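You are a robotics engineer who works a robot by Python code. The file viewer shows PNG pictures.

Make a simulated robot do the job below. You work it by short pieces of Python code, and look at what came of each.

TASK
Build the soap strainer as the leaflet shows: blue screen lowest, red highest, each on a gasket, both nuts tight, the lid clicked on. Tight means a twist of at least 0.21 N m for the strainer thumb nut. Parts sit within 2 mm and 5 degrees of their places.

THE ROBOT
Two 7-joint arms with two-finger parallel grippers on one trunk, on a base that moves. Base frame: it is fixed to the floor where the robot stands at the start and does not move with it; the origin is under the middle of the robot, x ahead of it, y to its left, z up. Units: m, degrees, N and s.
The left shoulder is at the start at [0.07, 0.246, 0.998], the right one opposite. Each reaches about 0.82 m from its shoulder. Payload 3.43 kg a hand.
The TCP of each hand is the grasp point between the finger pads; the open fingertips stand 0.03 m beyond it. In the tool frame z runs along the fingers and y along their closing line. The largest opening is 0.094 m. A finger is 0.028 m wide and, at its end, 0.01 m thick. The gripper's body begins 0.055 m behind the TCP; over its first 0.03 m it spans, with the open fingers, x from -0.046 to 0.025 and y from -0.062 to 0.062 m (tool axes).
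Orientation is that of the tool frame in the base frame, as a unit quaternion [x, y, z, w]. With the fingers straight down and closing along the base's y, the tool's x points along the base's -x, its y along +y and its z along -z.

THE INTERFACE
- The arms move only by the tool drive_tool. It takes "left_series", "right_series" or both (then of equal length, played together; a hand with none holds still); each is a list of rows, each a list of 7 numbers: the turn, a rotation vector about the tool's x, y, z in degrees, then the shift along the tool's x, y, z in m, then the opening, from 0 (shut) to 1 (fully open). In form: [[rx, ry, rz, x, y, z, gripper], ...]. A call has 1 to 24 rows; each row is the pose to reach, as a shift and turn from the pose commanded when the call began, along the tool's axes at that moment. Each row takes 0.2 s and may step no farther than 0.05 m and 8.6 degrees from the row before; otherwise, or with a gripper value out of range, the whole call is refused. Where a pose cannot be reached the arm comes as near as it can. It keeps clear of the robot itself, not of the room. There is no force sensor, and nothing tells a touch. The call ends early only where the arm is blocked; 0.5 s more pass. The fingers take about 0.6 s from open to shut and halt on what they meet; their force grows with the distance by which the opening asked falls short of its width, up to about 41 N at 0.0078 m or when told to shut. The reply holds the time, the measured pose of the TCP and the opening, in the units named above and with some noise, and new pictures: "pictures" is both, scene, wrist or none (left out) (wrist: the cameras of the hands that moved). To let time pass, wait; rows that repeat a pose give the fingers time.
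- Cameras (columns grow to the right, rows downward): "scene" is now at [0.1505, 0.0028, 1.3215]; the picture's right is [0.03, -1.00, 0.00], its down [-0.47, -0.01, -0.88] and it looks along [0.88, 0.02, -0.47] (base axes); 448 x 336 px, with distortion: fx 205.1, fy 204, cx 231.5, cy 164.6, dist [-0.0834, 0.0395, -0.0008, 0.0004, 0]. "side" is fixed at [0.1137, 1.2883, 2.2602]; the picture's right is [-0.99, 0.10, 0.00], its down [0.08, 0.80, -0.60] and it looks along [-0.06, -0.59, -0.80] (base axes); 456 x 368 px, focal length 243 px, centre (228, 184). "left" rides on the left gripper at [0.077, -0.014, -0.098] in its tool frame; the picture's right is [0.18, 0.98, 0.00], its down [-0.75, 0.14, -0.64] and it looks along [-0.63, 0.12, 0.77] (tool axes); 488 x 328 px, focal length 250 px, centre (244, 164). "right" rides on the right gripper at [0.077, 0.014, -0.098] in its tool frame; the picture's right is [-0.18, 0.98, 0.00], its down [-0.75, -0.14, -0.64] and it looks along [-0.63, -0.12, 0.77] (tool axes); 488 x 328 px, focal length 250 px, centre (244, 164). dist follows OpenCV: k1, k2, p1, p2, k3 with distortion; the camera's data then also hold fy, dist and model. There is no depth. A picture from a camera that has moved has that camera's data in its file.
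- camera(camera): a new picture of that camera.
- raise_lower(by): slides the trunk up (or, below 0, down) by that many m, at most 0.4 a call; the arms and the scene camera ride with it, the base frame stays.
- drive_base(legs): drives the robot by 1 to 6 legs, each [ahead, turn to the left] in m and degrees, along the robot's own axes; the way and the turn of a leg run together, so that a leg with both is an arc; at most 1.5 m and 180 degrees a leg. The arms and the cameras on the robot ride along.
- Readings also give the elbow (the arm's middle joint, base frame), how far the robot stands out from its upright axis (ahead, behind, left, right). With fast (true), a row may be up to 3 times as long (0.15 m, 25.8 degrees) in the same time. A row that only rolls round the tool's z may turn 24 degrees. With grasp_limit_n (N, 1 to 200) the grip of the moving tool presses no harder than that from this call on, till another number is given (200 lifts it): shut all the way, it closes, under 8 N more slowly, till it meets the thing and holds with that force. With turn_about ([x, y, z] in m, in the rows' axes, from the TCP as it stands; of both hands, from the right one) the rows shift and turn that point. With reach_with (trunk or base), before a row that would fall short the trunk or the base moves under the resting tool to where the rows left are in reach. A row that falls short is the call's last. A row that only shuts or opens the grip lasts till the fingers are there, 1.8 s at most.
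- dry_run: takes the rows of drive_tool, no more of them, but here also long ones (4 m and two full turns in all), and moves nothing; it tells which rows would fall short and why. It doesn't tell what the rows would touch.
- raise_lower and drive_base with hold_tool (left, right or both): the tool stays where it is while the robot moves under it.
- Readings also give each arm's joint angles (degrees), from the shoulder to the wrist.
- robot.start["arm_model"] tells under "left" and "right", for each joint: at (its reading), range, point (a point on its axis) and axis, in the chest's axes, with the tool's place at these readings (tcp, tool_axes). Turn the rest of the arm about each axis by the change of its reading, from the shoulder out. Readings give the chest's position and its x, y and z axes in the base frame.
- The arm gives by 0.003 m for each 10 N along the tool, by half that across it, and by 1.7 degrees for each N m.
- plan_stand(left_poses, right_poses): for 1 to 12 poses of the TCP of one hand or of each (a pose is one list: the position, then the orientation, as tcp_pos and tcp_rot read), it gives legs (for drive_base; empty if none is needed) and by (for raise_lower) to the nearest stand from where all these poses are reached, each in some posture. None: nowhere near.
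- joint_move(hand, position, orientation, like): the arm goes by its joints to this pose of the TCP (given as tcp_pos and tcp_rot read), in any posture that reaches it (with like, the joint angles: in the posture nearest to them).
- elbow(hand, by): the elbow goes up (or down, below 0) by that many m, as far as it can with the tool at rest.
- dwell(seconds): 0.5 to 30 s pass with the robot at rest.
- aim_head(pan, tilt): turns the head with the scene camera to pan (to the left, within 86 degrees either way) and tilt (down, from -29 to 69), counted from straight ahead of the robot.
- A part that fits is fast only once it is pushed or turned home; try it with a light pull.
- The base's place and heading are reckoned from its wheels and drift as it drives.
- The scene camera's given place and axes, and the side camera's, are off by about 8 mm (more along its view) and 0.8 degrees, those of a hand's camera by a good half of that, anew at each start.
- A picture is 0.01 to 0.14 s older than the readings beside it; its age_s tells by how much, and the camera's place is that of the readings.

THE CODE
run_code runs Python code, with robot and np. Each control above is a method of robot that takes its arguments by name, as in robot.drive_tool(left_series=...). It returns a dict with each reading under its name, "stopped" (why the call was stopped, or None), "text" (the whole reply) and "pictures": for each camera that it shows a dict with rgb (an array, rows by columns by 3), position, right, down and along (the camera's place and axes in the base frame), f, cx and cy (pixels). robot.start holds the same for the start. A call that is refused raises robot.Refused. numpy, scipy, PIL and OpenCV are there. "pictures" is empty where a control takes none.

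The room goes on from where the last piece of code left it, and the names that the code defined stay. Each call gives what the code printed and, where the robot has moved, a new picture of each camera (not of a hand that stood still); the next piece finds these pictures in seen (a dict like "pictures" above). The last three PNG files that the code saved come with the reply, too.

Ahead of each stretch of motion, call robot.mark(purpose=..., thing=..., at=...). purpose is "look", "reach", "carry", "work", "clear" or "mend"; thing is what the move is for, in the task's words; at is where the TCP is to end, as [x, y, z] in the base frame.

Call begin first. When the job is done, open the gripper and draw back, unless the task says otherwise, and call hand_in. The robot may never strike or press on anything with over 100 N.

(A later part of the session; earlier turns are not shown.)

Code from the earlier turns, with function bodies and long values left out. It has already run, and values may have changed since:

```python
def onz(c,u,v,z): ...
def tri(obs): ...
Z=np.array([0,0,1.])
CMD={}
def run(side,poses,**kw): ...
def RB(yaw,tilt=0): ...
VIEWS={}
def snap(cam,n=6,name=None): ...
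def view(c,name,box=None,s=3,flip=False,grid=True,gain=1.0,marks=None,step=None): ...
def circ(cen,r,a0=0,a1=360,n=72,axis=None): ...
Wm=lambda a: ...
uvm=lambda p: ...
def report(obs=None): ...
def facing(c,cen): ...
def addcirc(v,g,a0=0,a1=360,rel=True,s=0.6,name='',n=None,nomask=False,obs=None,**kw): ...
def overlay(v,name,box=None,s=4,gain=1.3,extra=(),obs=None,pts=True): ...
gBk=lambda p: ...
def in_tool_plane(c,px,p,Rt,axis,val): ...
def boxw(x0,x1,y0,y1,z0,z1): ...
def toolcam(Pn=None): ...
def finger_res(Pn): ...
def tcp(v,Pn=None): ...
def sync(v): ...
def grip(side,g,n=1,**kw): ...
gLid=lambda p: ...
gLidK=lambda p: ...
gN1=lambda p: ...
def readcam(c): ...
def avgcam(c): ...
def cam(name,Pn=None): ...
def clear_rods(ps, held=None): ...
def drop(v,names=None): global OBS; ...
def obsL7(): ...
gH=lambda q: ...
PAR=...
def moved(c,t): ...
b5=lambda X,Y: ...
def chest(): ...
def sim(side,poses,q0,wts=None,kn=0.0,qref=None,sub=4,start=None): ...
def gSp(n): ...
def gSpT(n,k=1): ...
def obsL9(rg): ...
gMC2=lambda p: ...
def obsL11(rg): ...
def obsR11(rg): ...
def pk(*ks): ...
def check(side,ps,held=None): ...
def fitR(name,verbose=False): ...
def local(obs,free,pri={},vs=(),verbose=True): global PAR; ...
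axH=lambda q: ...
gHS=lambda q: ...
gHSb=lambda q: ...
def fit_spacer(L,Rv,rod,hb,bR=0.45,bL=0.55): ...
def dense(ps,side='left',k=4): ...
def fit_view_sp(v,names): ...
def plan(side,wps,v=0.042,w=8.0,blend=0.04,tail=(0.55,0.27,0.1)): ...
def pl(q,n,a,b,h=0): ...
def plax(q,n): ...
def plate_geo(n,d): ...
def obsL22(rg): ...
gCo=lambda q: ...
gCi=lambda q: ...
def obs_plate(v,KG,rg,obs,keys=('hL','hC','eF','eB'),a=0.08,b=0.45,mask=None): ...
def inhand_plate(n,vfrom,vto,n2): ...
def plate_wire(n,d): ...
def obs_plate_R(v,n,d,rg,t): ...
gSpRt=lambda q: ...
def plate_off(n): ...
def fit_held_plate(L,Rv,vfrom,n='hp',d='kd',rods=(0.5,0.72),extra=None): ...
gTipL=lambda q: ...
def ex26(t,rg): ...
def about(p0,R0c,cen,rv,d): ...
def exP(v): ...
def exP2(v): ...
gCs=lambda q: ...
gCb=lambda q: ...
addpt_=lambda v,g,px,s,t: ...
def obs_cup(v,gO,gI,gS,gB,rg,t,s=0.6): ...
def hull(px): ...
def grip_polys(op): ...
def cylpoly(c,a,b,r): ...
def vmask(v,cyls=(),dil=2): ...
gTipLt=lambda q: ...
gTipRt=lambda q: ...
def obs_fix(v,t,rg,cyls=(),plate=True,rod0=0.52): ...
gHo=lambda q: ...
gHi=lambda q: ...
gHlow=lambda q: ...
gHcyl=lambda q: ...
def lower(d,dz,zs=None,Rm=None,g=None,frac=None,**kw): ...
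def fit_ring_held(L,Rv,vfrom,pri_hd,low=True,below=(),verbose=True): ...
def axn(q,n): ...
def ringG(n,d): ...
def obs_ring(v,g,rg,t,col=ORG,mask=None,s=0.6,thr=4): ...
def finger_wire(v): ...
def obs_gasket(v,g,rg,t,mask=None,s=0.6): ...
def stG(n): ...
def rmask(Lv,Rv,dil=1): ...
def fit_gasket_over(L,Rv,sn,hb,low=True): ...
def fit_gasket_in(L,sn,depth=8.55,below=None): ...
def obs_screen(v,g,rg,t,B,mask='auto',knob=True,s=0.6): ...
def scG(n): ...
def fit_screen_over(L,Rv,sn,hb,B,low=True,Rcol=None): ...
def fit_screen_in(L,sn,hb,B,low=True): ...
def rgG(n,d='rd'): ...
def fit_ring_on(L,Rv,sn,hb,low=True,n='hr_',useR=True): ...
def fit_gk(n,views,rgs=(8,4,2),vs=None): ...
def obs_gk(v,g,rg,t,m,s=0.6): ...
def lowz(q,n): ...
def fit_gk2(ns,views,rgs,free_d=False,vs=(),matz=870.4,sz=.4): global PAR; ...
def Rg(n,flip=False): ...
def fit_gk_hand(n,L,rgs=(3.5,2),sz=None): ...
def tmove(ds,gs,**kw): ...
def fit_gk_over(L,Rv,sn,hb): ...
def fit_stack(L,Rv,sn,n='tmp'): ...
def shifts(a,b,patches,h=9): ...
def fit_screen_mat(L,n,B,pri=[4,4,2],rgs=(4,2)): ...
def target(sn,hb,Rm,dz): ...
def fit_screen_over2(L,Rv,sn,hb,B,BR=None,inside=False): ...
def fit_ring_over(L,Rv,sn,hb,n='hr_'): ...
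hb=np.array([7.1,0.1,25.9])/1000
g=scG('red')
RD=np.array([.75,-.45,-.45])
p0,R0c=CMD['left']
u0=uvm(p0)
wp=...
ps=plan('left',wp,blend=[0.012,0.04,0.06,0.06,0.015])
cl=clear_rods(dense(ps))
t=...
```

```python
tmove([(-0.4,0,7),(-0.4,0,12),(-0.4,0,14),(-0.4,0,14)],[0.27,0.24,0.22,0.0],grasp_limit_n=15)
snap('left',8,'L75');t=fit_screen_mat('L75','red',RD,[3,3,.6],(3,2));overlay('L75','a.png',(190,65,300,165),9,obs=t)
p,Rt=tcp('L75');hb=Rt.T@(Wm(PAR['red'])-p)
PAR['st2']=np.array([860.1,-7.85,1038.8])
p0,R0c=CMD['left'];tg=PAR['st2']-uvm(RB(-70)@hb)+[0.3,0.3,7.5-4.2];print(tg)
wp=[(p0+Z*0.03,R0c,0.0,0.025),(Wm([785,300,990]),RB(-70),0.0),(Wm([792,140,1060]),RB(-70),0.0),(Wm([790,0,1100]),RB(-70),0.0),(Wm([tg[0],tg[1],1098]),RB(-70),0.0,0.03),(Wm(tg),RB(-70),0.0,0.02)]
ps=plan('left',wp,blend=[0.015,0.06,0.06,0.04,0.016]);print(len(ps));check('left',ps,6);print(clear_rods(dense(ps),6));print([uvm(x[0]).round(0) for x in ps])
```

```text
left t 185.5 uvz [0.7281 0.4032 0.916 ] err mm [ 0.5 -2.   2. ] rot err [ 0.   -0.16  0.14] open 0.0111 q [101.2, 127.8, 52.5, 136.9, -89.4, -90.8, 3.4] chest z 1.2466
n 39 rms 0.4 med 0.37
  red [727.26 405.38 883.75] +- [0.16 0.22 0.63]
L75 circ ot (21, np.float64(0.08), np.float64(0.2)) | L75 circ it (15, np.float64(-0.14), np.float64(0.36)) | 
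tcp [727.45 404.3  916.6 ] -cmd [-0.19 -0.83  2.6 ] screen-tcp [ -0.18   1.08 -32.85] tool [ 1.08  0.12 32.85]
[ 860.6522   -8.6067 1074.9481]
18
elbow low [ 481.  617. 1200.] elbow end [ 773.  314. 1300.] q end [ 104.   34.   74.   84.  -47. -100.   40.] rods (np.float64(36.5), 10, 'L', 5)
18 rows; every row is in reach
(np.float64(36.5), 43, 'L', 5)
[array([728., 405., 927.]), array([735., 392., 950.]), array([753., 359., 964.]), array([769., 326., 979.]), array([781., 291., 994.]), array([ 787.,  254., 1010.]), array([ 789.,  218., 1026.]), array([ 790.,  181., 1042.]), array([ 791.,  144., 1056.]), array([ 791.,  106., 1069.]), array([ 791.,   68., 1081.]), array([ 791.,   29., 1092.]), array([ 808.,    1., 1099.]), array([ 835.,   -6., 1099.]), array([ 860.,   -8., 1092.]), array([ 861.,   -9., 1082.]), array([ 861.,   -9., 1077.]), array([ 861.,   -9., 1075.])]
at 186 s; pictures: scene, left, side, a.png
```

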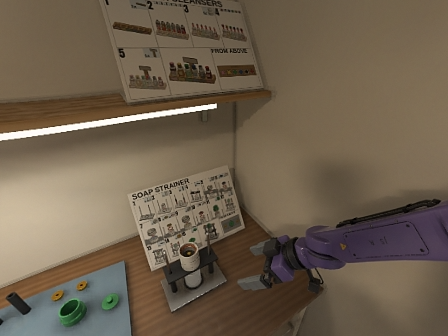

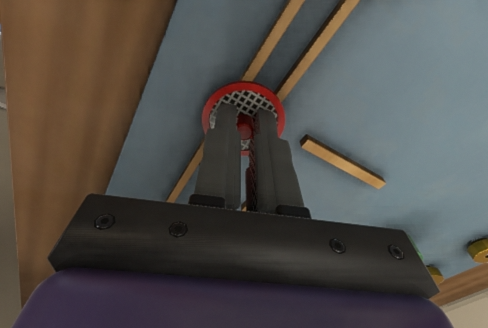

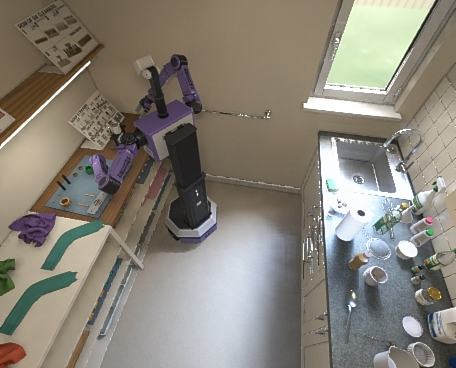

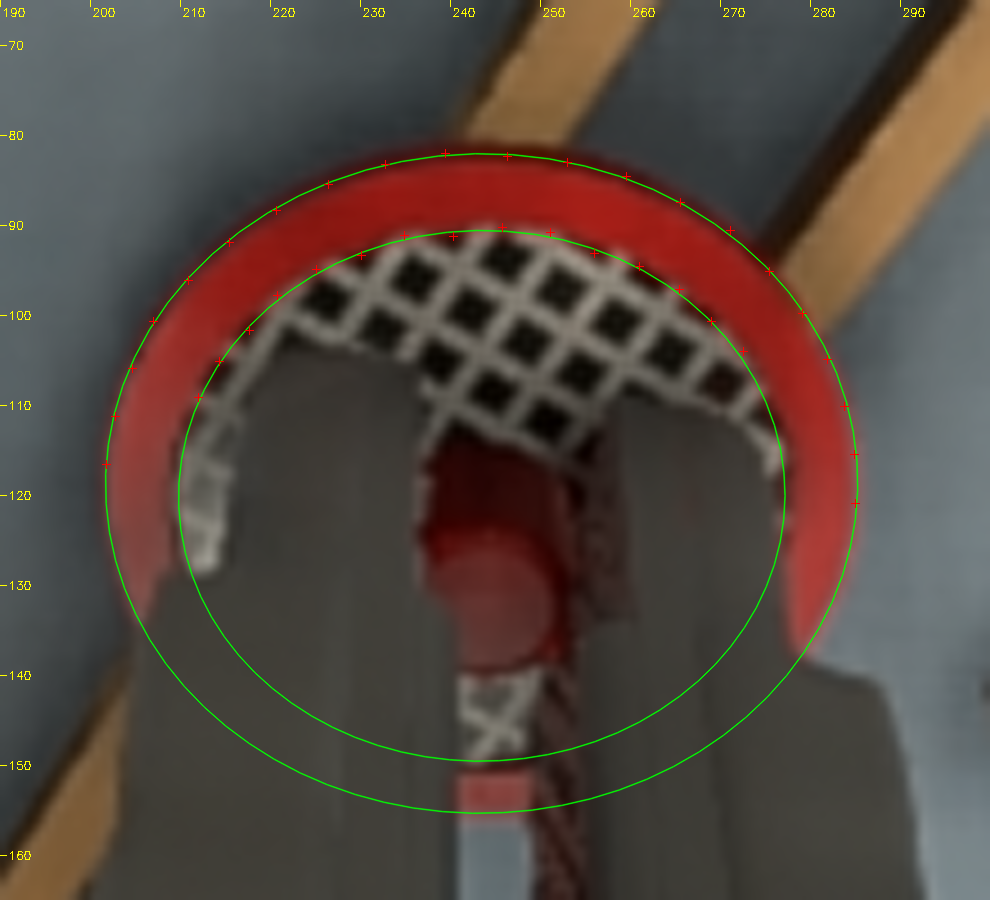

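```python
robot.mark(purpose='carry',thing='red screen onto the third gasket',at=list(ps[-1][0]+Wm([0,0,-12])))
run('left',ps);snap('left',8,'L76');snap('right',8,'R76');fitR('R76')
t=fit_screen_over2('L76','R76','st2',hb,RD,(.9,-.2,-.2))
overlay('L76','a.png',(180,30,310,170),7,obs=t);overlay('R76','b.png',(205,100,290,165),12,obs=t,pts=False)
```

```text
left t 189.7 uvz [ 0.8598 -0.011   1.0777] err mm [-0.9 -2.4  2.8] rot err [ 0.   -0.16  0.14] open 0.0111 q [103.3, 33.5, 75.0, 83.9, -47.0, -101.0, 41.4] chest z 1.2447
n 177 rms 0.59 med 0.28
  hs [ 859.74   -7.88 1045.18   -0.48   -0.4 ] +- [0.22 0.23 0.36 9.39 9.29]
  st2 [ 859.89   -8.05 1038.63] +- [0.19 0.17 0.34]
  dL76 [ 0.08 -0.6   0.7   0.04 -0.02  0.16] +- [0.26 0.3  0.3  0.07 0.07 0.12]
L76 circ tipL (15, np.float64(-0.24), np.float64(0.52)) | L76 sil rodL (13, np.float64(0.02), np.float64(0.43)) | L76 sil rodL (3, np.float64(-0.68), np.float64(0.04)) | L76 line eF (19, np.float64(-0.01), np.float64(0.67)) | L76 line eB (9, np.float64(0.03), np.float64(0.07)) | L76 line eR (12, np.float64(0.19), np.float64(0.09)) | L76 line right (5, np.float64(-0.48), np.float64(0.08)) | L76 circ i (13, np.float64(-0.11), np.float64(0.16)) | L76 circ low (16, np.float64(0.05), np.float64(0.12)) | L76 circ it (17, np.float64(-0.14), np.float64(0.27)) | R76 sil cyl (5, np.float64(1.01), np.float64(0.68)) | R76 sil cyl (8, np.float64(0.2), np.float64(0.23)) | L76 circ ot (5, np.float64(0.42), np.float64(0.35)) | L76 circ ot (6, np.float64(0.38), np.float64(0.34)) | R76 circ Rob (16, np.float64(-0.04), np.float64(0.16)) | R76 circ Rot (1, np.float64(-1.17), np.float64(0.0)) | 
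screen - rim [-0.14  0.16  6.55] in hand [ 1.17  0.07 32.83] tcp-rim [ 0.1  -1.06 39.37] err [-0.67 -0.5   3.06]
at 190 s; pictures: scene, left, side, a.png, b.png
```

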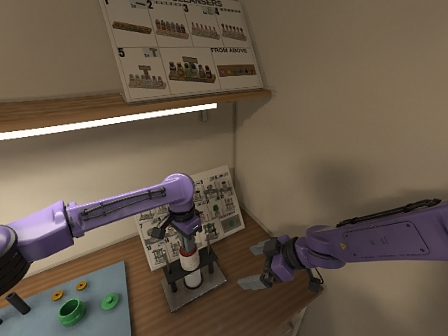

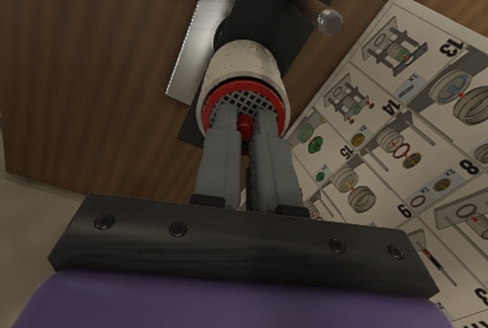

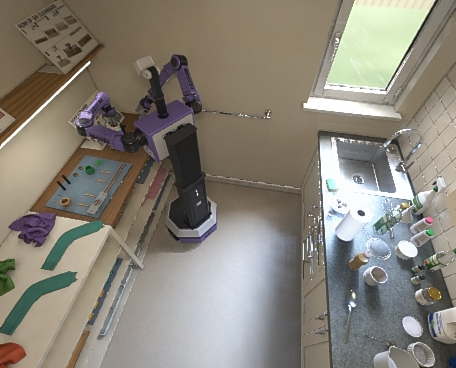

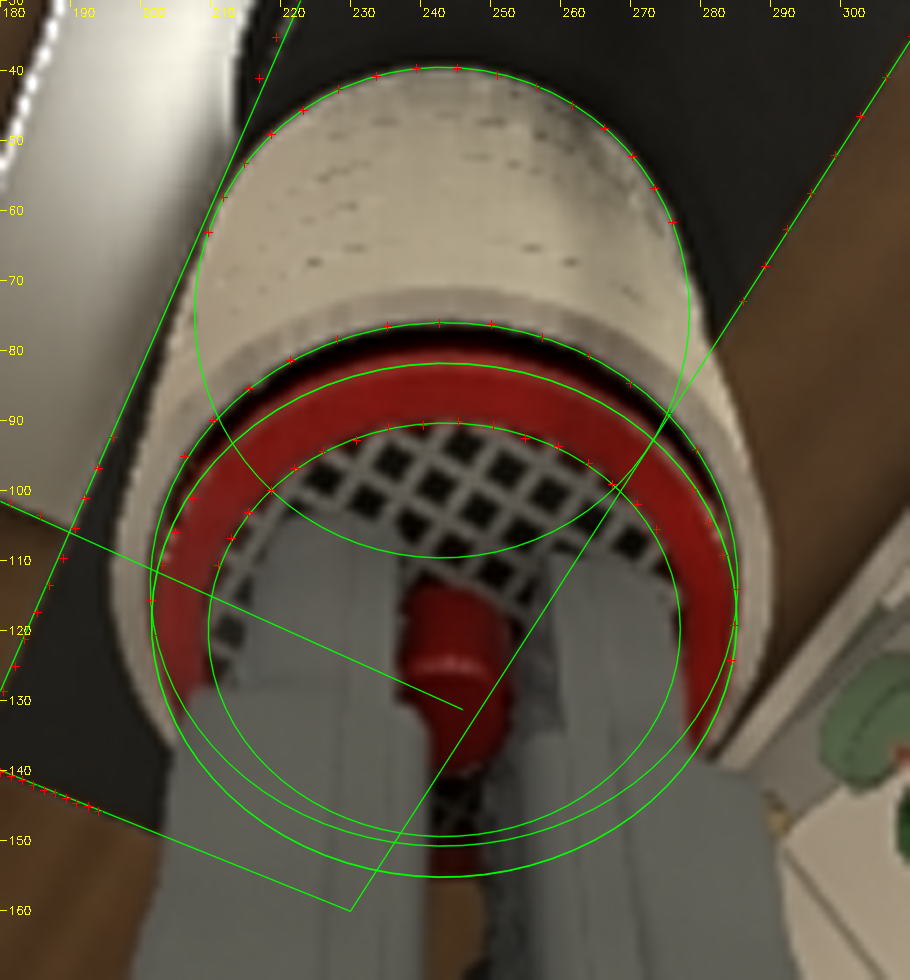

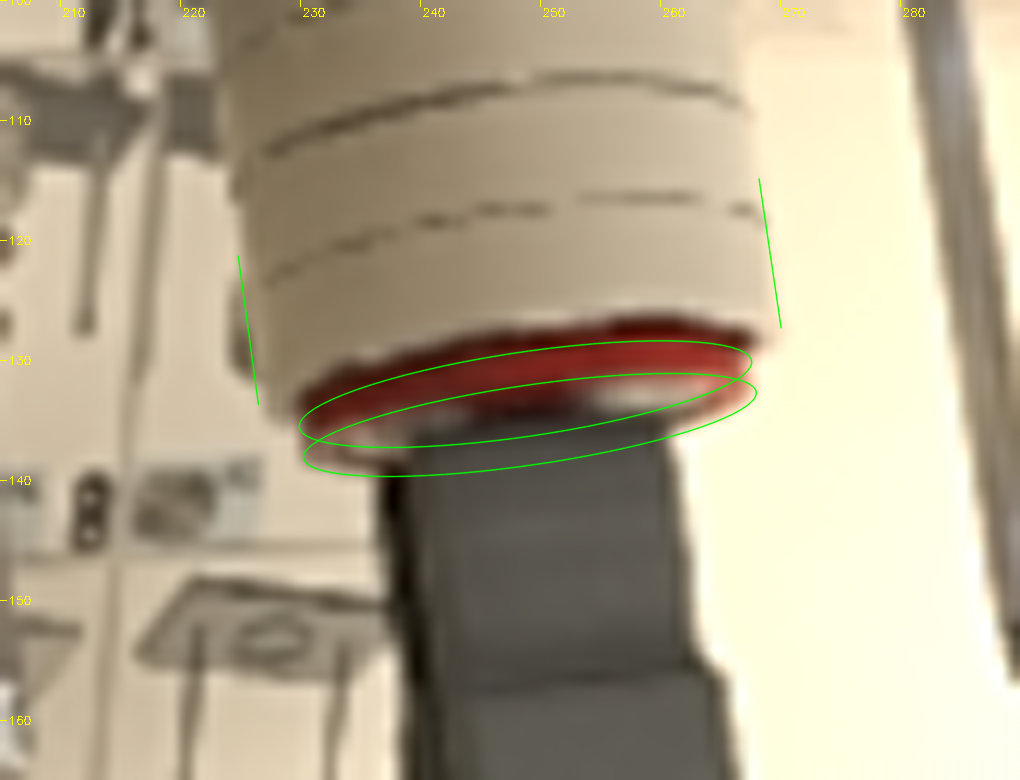

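```python
hb=np.array([1.15,0.1,32.85])/1000
lower([0.0,-0.2],11.0,[2,5,8,10])
snap('left',8,'L77');snap('right',8,'R77');fitR('R77')
t=fit_screen_over2('L77','R77','st2',hb,RD,inside=True)
overlay('L77','a.png',(180,30,310,170),7,obs=t);overlay('R77','b.png',(205,100,290,165),12,obs=t,pts=False,extra=[circ(Wm(PAR['hs'][:3]),.0255)])
view(VIEWS['L68'],'c.png',(340,140,488,275),7,gain=1.5)
```

```text
left t 191.2 uvz [ 0.8597 -0.0104  1.068 ] err mm [-1.  -1.6  4.1] rot err [ 0.   -0.16  0.14] open 0.0111 q [102.5, 33.5, 74.6, 84.1, -48.1, -99.7, 41.0] chest z 1.2447
n 154 rms 0.64 med 0.3
  hs [ 859.29   -7.69 1035.83    0.19   -0.58] +- [0.31 0.42 0.97 9.95 9.99]
  st2 [ 860.21   -8.32 1038.4 ] +- [0.21 0.18 0.38]
  dL77 [-0.07  0.17  0.57 -0.02 -0.04  0.19] +- [0.27 0.26 0.29 0.06 0.07 0.12]
L77 circ tipL (14, np.float64(-0.08), np.float64(0.56)) | L77 sil rodL (15, np.float64(0.18), np.float64(0.51)) | L77 sil rodL (5, np.float64(-0.55), np.float64(0.03)) | L77 line eF (19, np.float64(-0.03), np.float64(0.62)) | L77 line eB (9, np.float64(0.08), np.float64(0.04)) | L77 line eR (11, np.float64(0.17), np.float64(0.1)) | L77 line right (5, np.float64(-0.6), np.float64(0.08)) | L77 circ i (13, np.float64(-0.12), np.float64(0.26)) | L77 circ low (16, np.float64(0.0), np.float64(0.12)) | L77 circ it (17, np.float64(-0.01), np.float64(0.37)) | R77 sil cyl (8, np.float64(0.92), np.float64(0.62)) | R77 sil cyl (8, np.float64(0.31), np.float64(0.14)) | 
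screen - rim [-0.93  0.63 -2.57] in hand [ 1.39  0.06 32.39] tcp-rim [-0.61 -0.79 29.82] err [-1.04 -0.3   4.27]
at 191 s; pictures: scene, left, side, a.png, b.png, c.png
```

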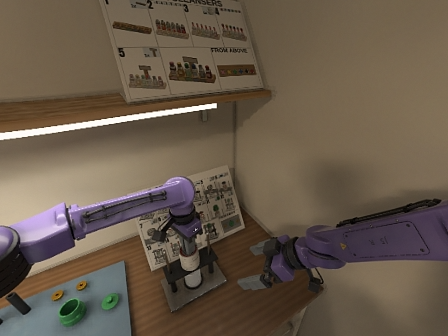

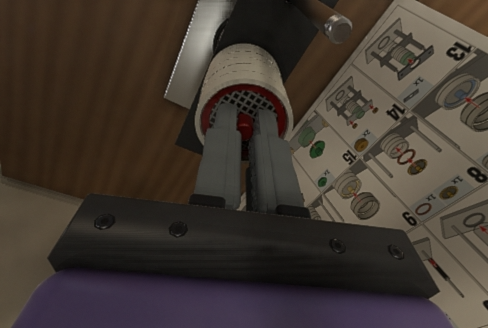

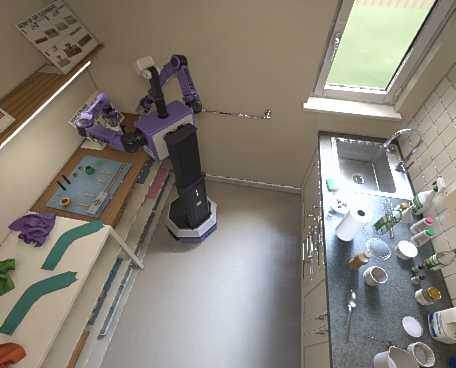

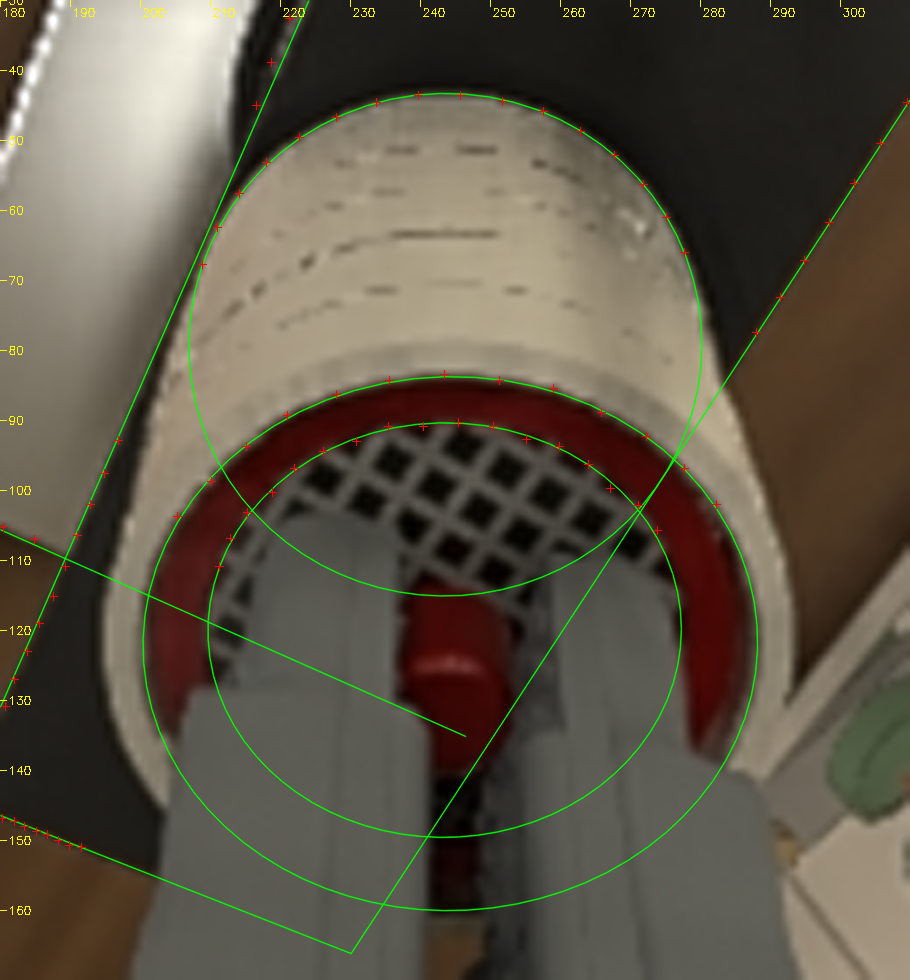

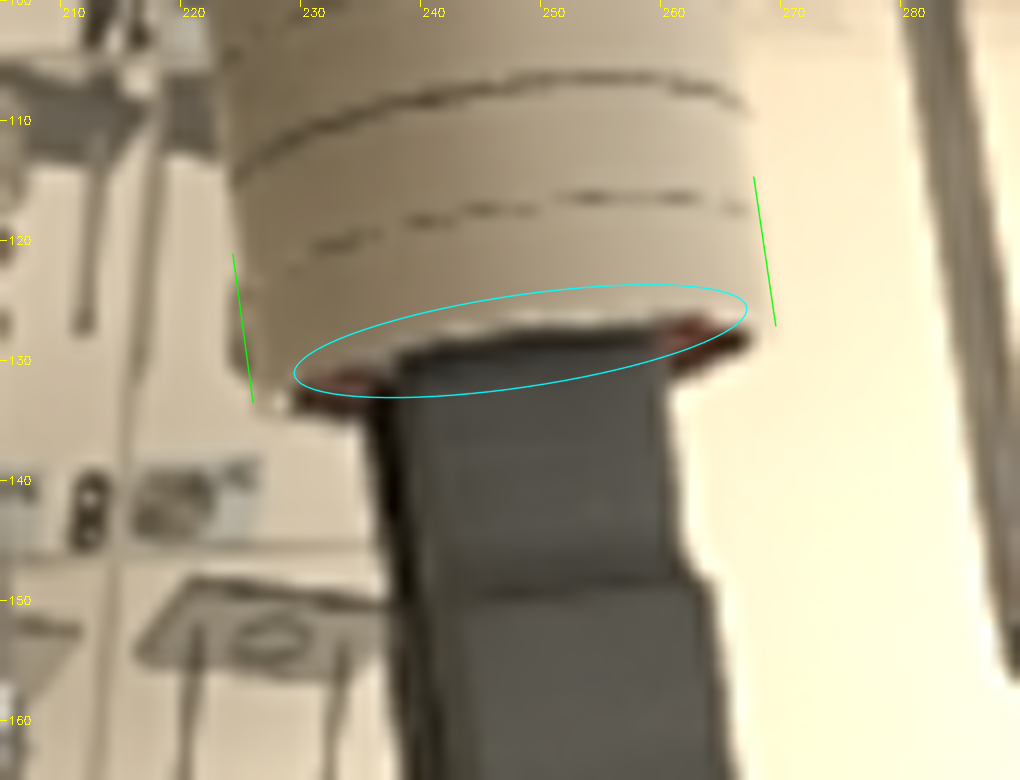

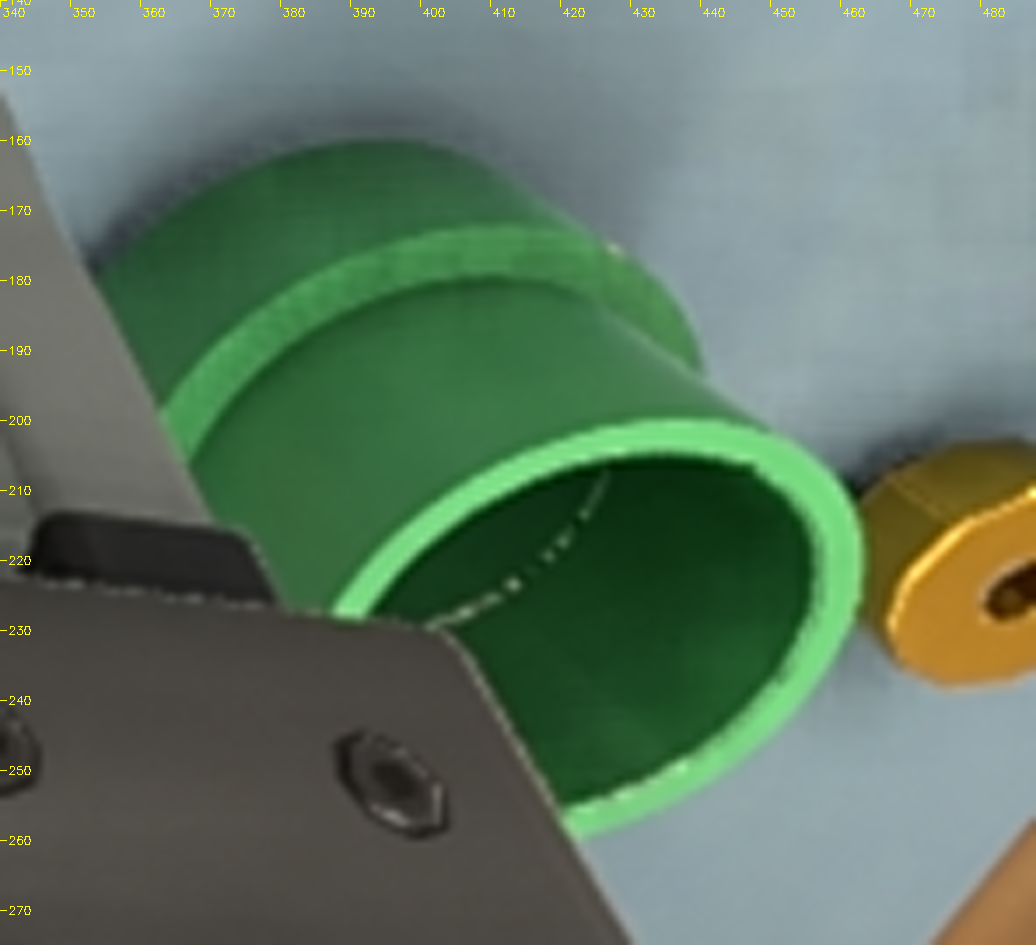

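```python
p0,R0c=CMD['left'];p1=p0+Wm([0.5,-0.2,-1.6])
run('left',[(p1,R0c,0.0),(p1,R0c,0.2)])
snap('left',8,'L78');view(VIEWS['L78'],'a.png',(180,30,310,170),7,gain=1.5)
# green top: PAR[n]=(u,v,z of neck top); td=[neck ro, neck ri, neck h, body ro, body h]
PAR['top']=np.array([925,345,918.]);PAR['td']=np.array([23.5,20.5,24,29.47,17.])
def tpG(n):
    c0=lambda q:Wm(q[n][:3]);ax=lambda q:axn(q,n);d=lambda q:q['td']/1000;sh=lambda q:c0(q)-ax(q)*d(q)[2];lo=lambda q:sh(q)-ax(q)*d(q)[4]
    return dict(o=lambda q:(c0(q),d(q)[0],ax(q)),i=lambda q:(c0(q),d(q)[1],ax(q)),nb=lambda q:(sh(q),d(q)[0],ax(q)),sh=lambda q:(sh(q),d(q)[3],ax(q)),low=lambda q:(lo(q),d(q)[3],ax(q)),neck=lambda q:(sh(q),c0(q),d(q)[0]),cyl=lambda q:(lo(q),sh(q),d(q)[3]))
g=tpG('top');P,e=tri([(cam('L68'),423,231),(cam('L47'),515,115)]);print(uvm(onz(cam('L68'),423,231,.918)),uvm(onz(cam('L69'),436,247,.918)))
overlay('L68','b.png',(340,140,488,275),7,obs=[],extra=[circ(*g[k](PAR)[:2]) for k in('o','i','nb','sh','low')])
overlay('R77','c.png',(325,55,385,105),16,obs=[],extra=[circ(*g[k](PAR)[:2]) for k in('o','sh','low')])
```

```text
left t 191.9 uvz [ 0.8599 -0.0104  1.0648] err mm [-1.3 -1.4  2.5] rot err [ 0.   -0.16  0.14] open 0.0186 q [102.4, 33.4, 74.5, 83.9, -48.3, -99.5, 40.8] chest z 1.2447
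[928.6436 344.7381 918.    ] [926.9724 347.4514 918.    ]
at 192 s; pictures: scene, left, side, a.png, b.png, c.png
```

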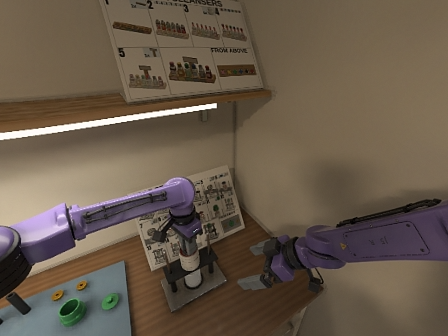

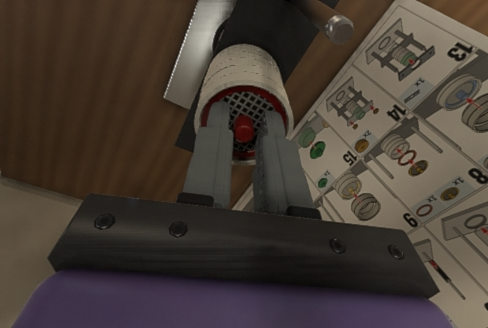

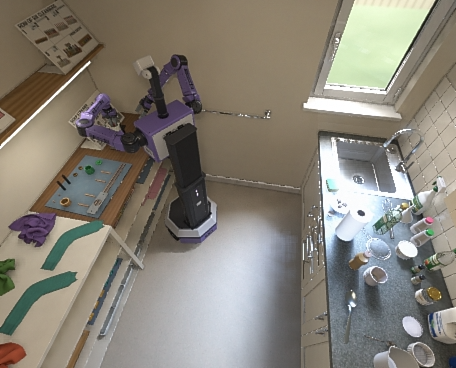

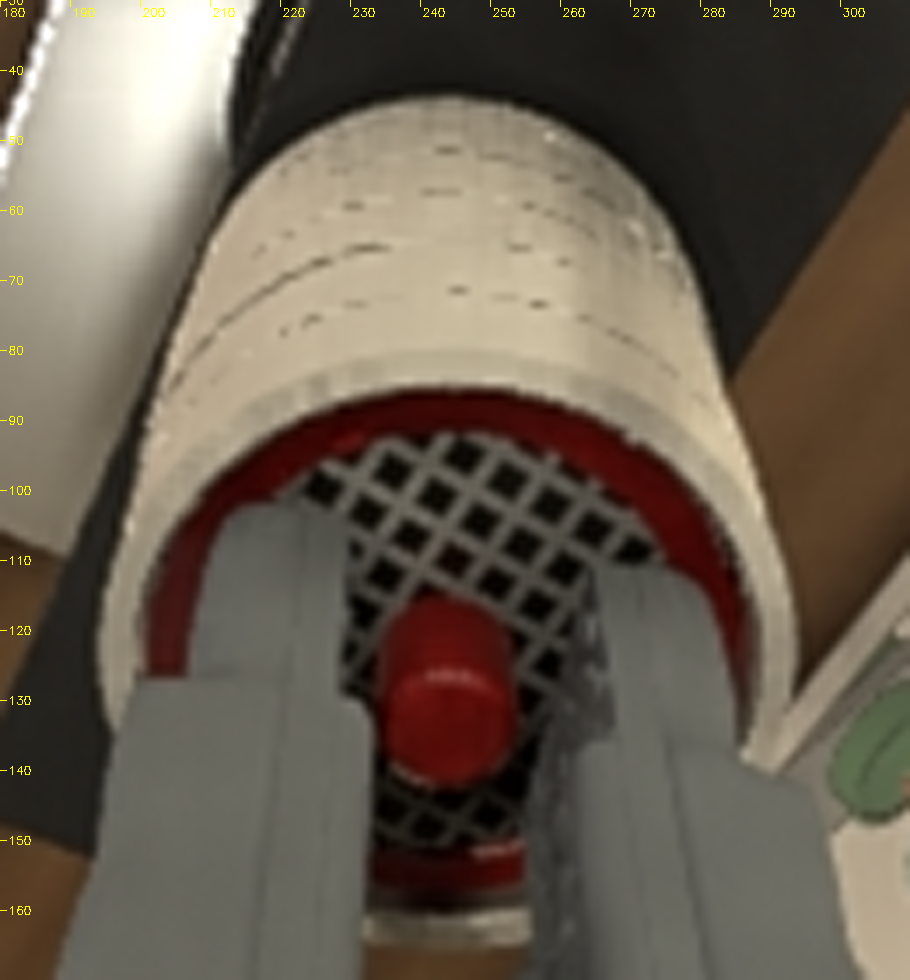

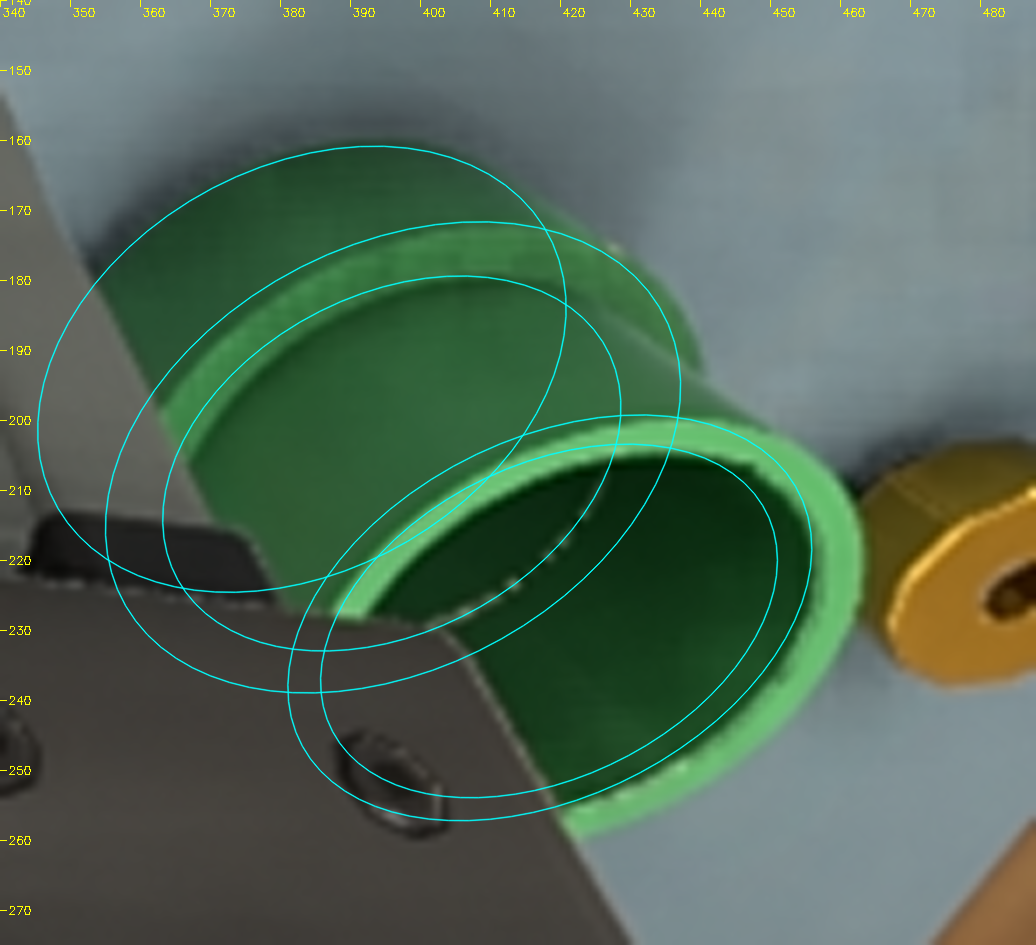

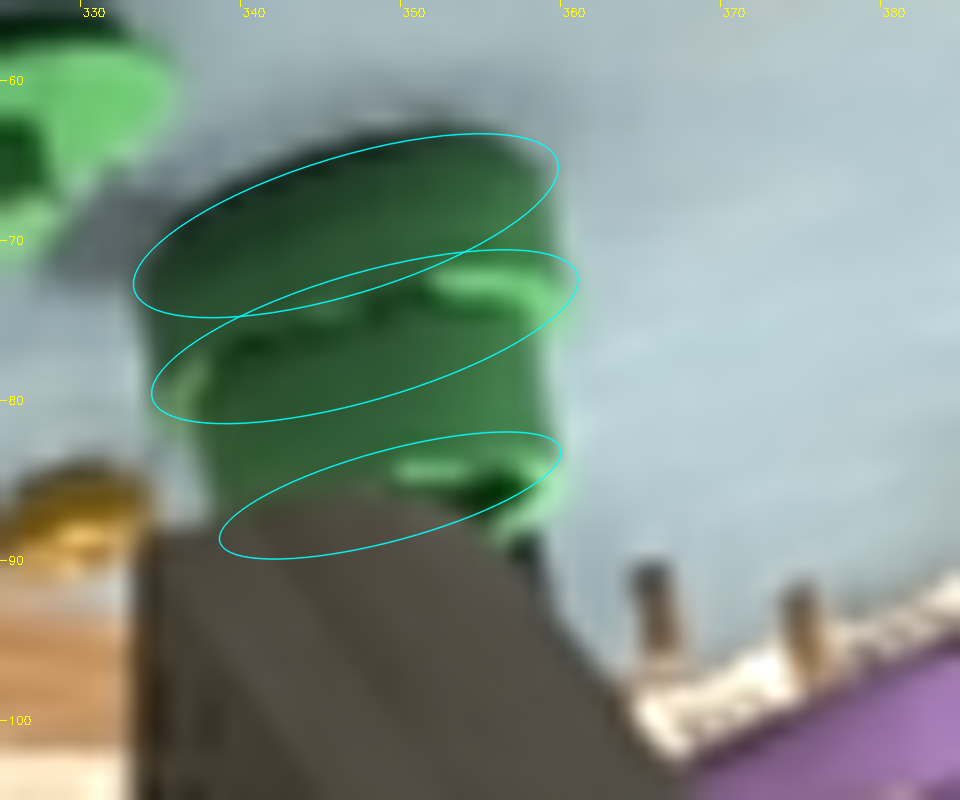

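```python
PAR['top']=np.array([925.5,346,921.]);PAR['td']=np.array([24.3,21,25,29.47,19.]);Gc=np.array([.2,.95,.2])
def obs_top(v,g,rg,t,m,s=.6):
    addcirc(v,g['o'],-75,75,rng=rg,mask=m,obs=t,name='o',col=-Gc,n=20,s=s);addcirc(v,g['o'],100,260,rng=rg,mask=m,obs=t,name='o2',col=(.6,-.5,.6),n=20,s=s*1.5)
    addcirc(v,g['i'],-180,180,rng=rg,mask=m,obs=t,name='i',col=Gc,n=40,s=s,thr=8)
    addcirc(v,g['nb'],-65,65,rng=rg,mask=m,obs=t,name='nb',col=Gc,n=16,s=s);addcirc(v,g['sh'],-65,65,rng=rg,mask=m,obs=t,name='sh',col=-Gc,n=16,s=s)
    addcirc(v,g['low'],-65,65,rng=rg,mask=m,obs=t,name='low',col=(.7,0,.7),n=16,s=s)
for rg in(4,2.5,1.6):
    t=[]
    for v in('L68','L69','L41','L42','L47'): obs_top(v,g,rg,t,vmask(v))
    local(t,['top','td'],{'top':([925.5,346,921],[5,5,5]),'td':([24.3,21,25,29.47,19],[2,2,5,.15,5])},vs=['L68','L69','L41','L42','L47'],verbose=rg<2)
report(t);overlay('L68','a.png',(340,140,488,275),7,obs=t);overlay('L41','b.png',(395,150,488,265),8,obs=t)
overlay('R77','c.png',(325,55,385,105),16,obs=[],extra=[circ(*g[k](PAR)[:2]) for k in('o','sh','low')])
```

```text
n 295 rms 0.64 med 0.31
  dL41 [ 0.25 -0.03  0.5   0.    0.01  0.  ] +- [0.52 0.4  0.61 0.08 0.08 0.08]
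  dL42 [-0.09 -0.14  0.41  0.02 -0.03 -0.  ] +- [0.49 0.42 0.64 0.09 0.09 0.08]
  dL47 [-0.23 -0.02 -0.46 -0.01 -0.04 -0.05] +- [0.49 0.42 0.58 0.09 0.09 0.1 ]
  dL68 [-0.21 -0.14 -0.24  0.06 -0.03 -0.01] +- [0.48 0.39 0.5  0.1  0.09 0.09]
  dL69 [ 0.24  0.24 -0.19  0.01  0.03  0.01] +- [0.47 0.39 0.48 0.08 0.09 0.09]
  top [928.52 346.09 919.68] +- [0.92 0.42 0.66]
  td [24.07 20.79 24.8  29.51 20.52] +- [0.13 0.13 0.19 0.13 0.22]
L68 circ o (13, np.float64(-0.19), np.float64(0.2)) | L68 circ o2 (6, np.float64(-0.04), np.float64(0.34)) | L68 circ i (18, np.float64(-0.01), np.float64(0.13)) | L68 circ nb (10, np.float64(0.03), np.float64(0.19)) | L68 circ sh (8, np.float64(-0.19), np.float64(0.13)) | L68 circ low (8, np.float64(0.56), np.float64(0.17)) | L69 circ o (9, np.float64(-0.14), np.float64(0.38)) | L69 circ o2 (1, np.float64(0.35), np.float64(0.0)) | L69 circ i (9, np.float64(-0.03), np.float64(0.28)) | L69 circ nb (11, np.float64(0.03), np.float64(0.16)) | L69 circ sh (9, np.float64(-0.35), np.float64(0.18)) | L69 circ low (9, np.float64(0.33), np.float64(0.62)) | L41 circ o (9, np.float64(0.08), np.float64(0.07)) | L41 circ i (7, np.float64(0.22), np.float64(0.06)) | L41 circ nb (16, np.float64(0.16), np.float64(0.16)) | L41 circ sh (15, np.float64(-0.16), np.float64(0.13)) | L41 circ low (16, np.float64(-0.23), np.float64(0.63)) | L42 circ nb (12, np.float64(0.33), np.float64(0.16)) | L42 circ sh (10, np.float64(-0.01), np.float64(0.09)) | L42 circ low (16, np.float64(-0.39), np.float64(0.77)) | L47 circ o (8, np.float64(-0.2), np.float64(0.1)) | L47 circ i (6, np.float64(-0.05), np.float64(0.16)) | L47 circ nb (11, np.float64(0.09), np.float64(0.16)) | L47 circ sh (11, np.float64(-0.21), np.float64(0.22)) | L47 circ low (9, np.float64(0.55), np.float64(0.34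)) |
at 192 s; pictures: a.png, b.png, c.png
```

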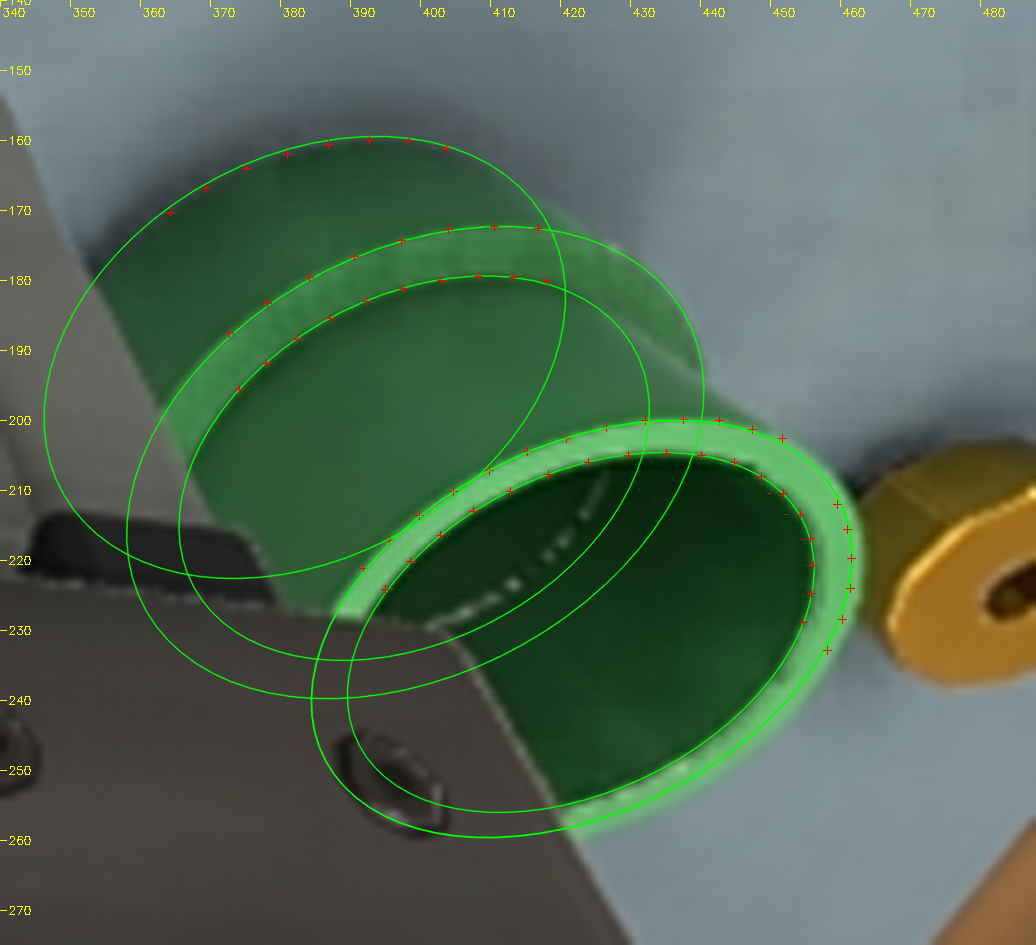

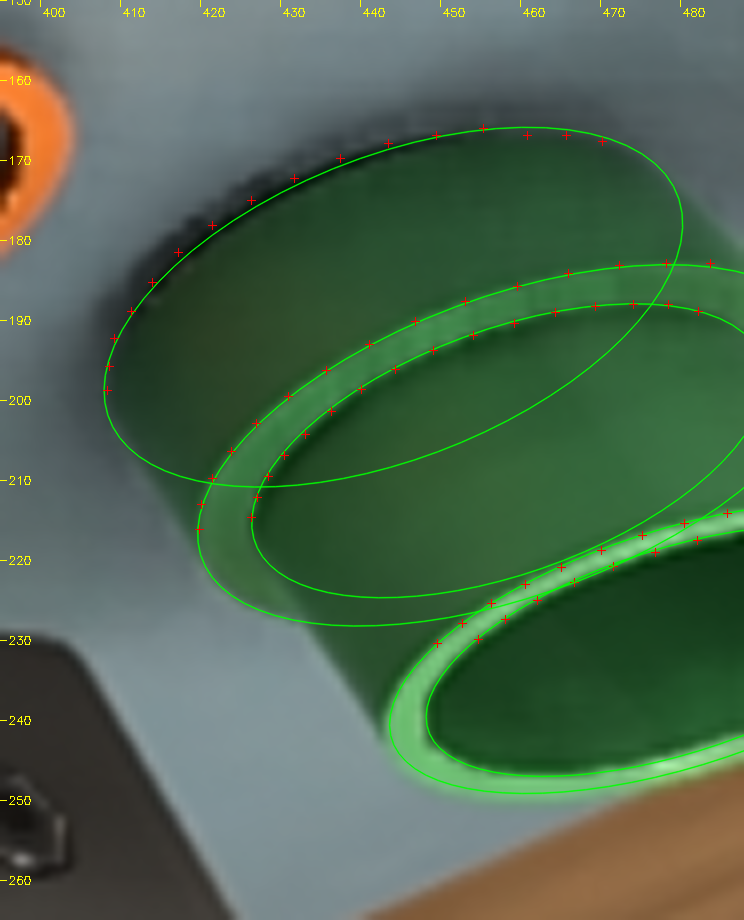

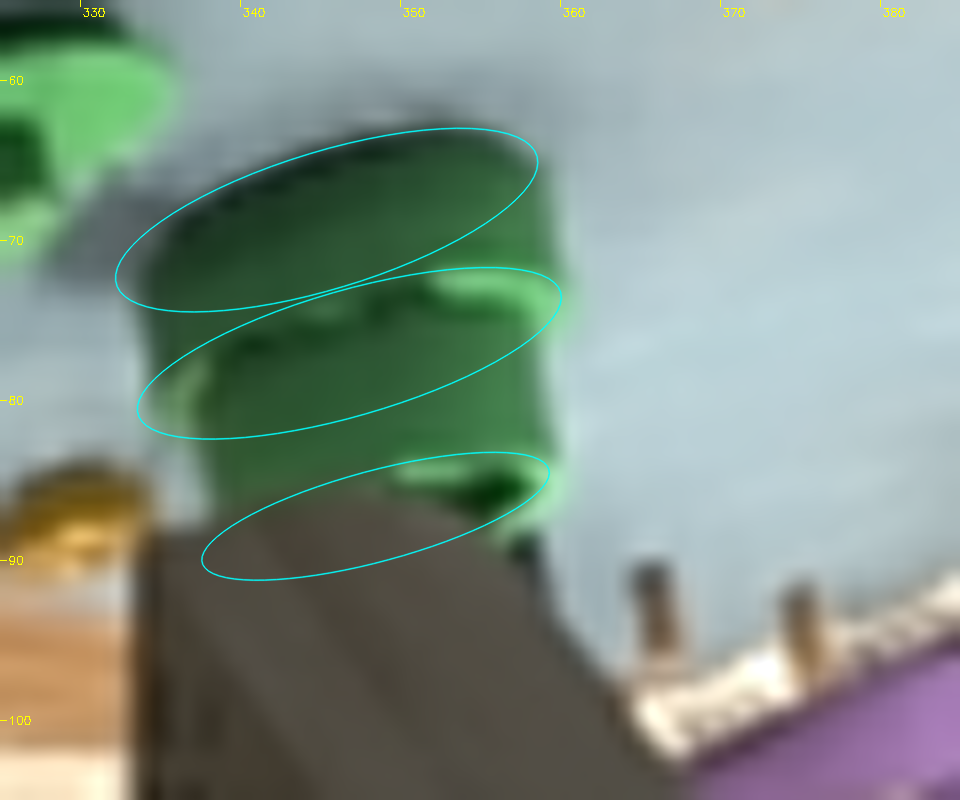

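```python
PAR['top']=np.array([927.2,346,920.8]);p0,R0c=CMD['left'];u0=uvm(p0);rr=PAR['top']
wp=[(Wm([u0[0],u0[1],1075]),RB(-70),0.2,0.02),(Wm([u0[0],u0[1],1098]),RB(-70),0.22,0.035),(Wm([922,15,1102]),RB(-70),0.3),(Wm([928,150,1080]),RB(-70),0.5),(Wm([rr[0],rr[1]-25,1010]),RB(-70),0.68),(Wm([rr[0]+1.2,rr[1]+1,985]),RB(-70),0.68),(Wm([rr[0]+1.2,rr[1]+1,956]),RB(-70),0.68,0.025)]
ps=plan('left',wp,blend=[0.004,0.018,0.04,0.06,0.03,0.015]);print(len(ps));check('left',ps);cl=clear_rods(dense(ps));print(cl);print([uvm(x[0]).round(0) for x in ps[:6]])
def fit_top_mat(L,n,pri=[4,4,2],rgs=(4,2),free_d=False):
    g=tpG(n);r0=PAR[n].copy();d0=PAR['td'].copy()
    for rg in rgs:
        t=[];obs_top(L,g,rg,t,vmask(L));local(t,[n]+(['td'] if free_d else []),{n:(r0,pri),'td':(d0,[.2,.2,.5,.1,1.])},verbose=rg==rgs[-1])
    report(t);p,Rt=tcp(L);print('\ntcp',uvm(p).round(2),'-cmd',uvm(p-CMD['left'][0]).round(2),'part-tcp',(PAR[n]-uvm(p)).round(2),'tool',(Rt.T@(Wm(PAR[n])-p)*1000).round(2));return t
if cl[0]>12:
    robot.mark(purpose='reach',thing='green top',at=list(Wm([rr[0],rr[1],935])))
    run('left',ps);snap('left',8,'L79');snap('right',8,'R79');fitR('R79')
    t=fit_top_mat('L79','top',free_d=True);overlay('L79','a.png',(170,40,320,180),6,obs=t)
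    overlay('R79','b.png',(205,100,290,165),12,obs=[],extra=[circ(Wm(PAR['st2']),.02945),circ(Wm(PAR['st2']-[0,0,4.5]),.0255),circ(Wm(PAR['st2']+[0,0,6.2]),.0059)])
```

```text
15
elbow low [ 677.  550. 1238.] elbow end [ 677.  550. 1238.] q end [ 96.  87.  68.  99. -66. -88.   0.] rods (np.float64(27.8), 3, 'L', 6)
15 rows; every row is in reach
(np.float64(27.3), 16, 'L', 6)
[array([ 861.,   -9., 1073.]), array([ 874.,   -4., 1099.]), array([ 910.,   15., 1100.]), array([ 924.,   52., 1096.]), array([ 925.,   92., 1089.]), array([ 927.,  133., 1081.])]
left t 195.3 uvz [0.9264 0.347  0.9586] err mm [-2.  -0.   2.6] rot err [-0.    0.16  0.05] open 0.0638 q [99.9, 86.8, 64.3, 99.3, -66.0, -88.4, 0.3] chest z 1.2443
n 118 rms 0.59 med 0.25
  top [926.28 346.95 921.3 ] +- [0.2  0.34 0.7 ]
  td [24.31 20.91 24.56 29.48 19.42] +- [0.13 0.12 0.38 0.1  0.74]
L79 circ o (17, np.float64(-0.02), np.float64(0.35)) | L79 circ o2 (20, np.float64(-0.27), np.float64(0.73)) | L79 circ i (40, np.float64(-0.02), np.float64(0.27)) | L79 circ nb (11, np.float64(-0.07), np.float64(0.19)) | L79 circ sh (7, np.float64(-0.11), np.float64(0.58)) | L79 circ low (15, np.float64(0.05), np.float64(0.09)) | 
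tcp [927.27 348.31 959.43] -cmd [-1.13  1.31  3.43] part-tcp [ -0.99  -1.36 -38.12] tool [-0.88 -1.34 38.13]
at 195 s; pictures: scene, left, side, a.png, b.png
```

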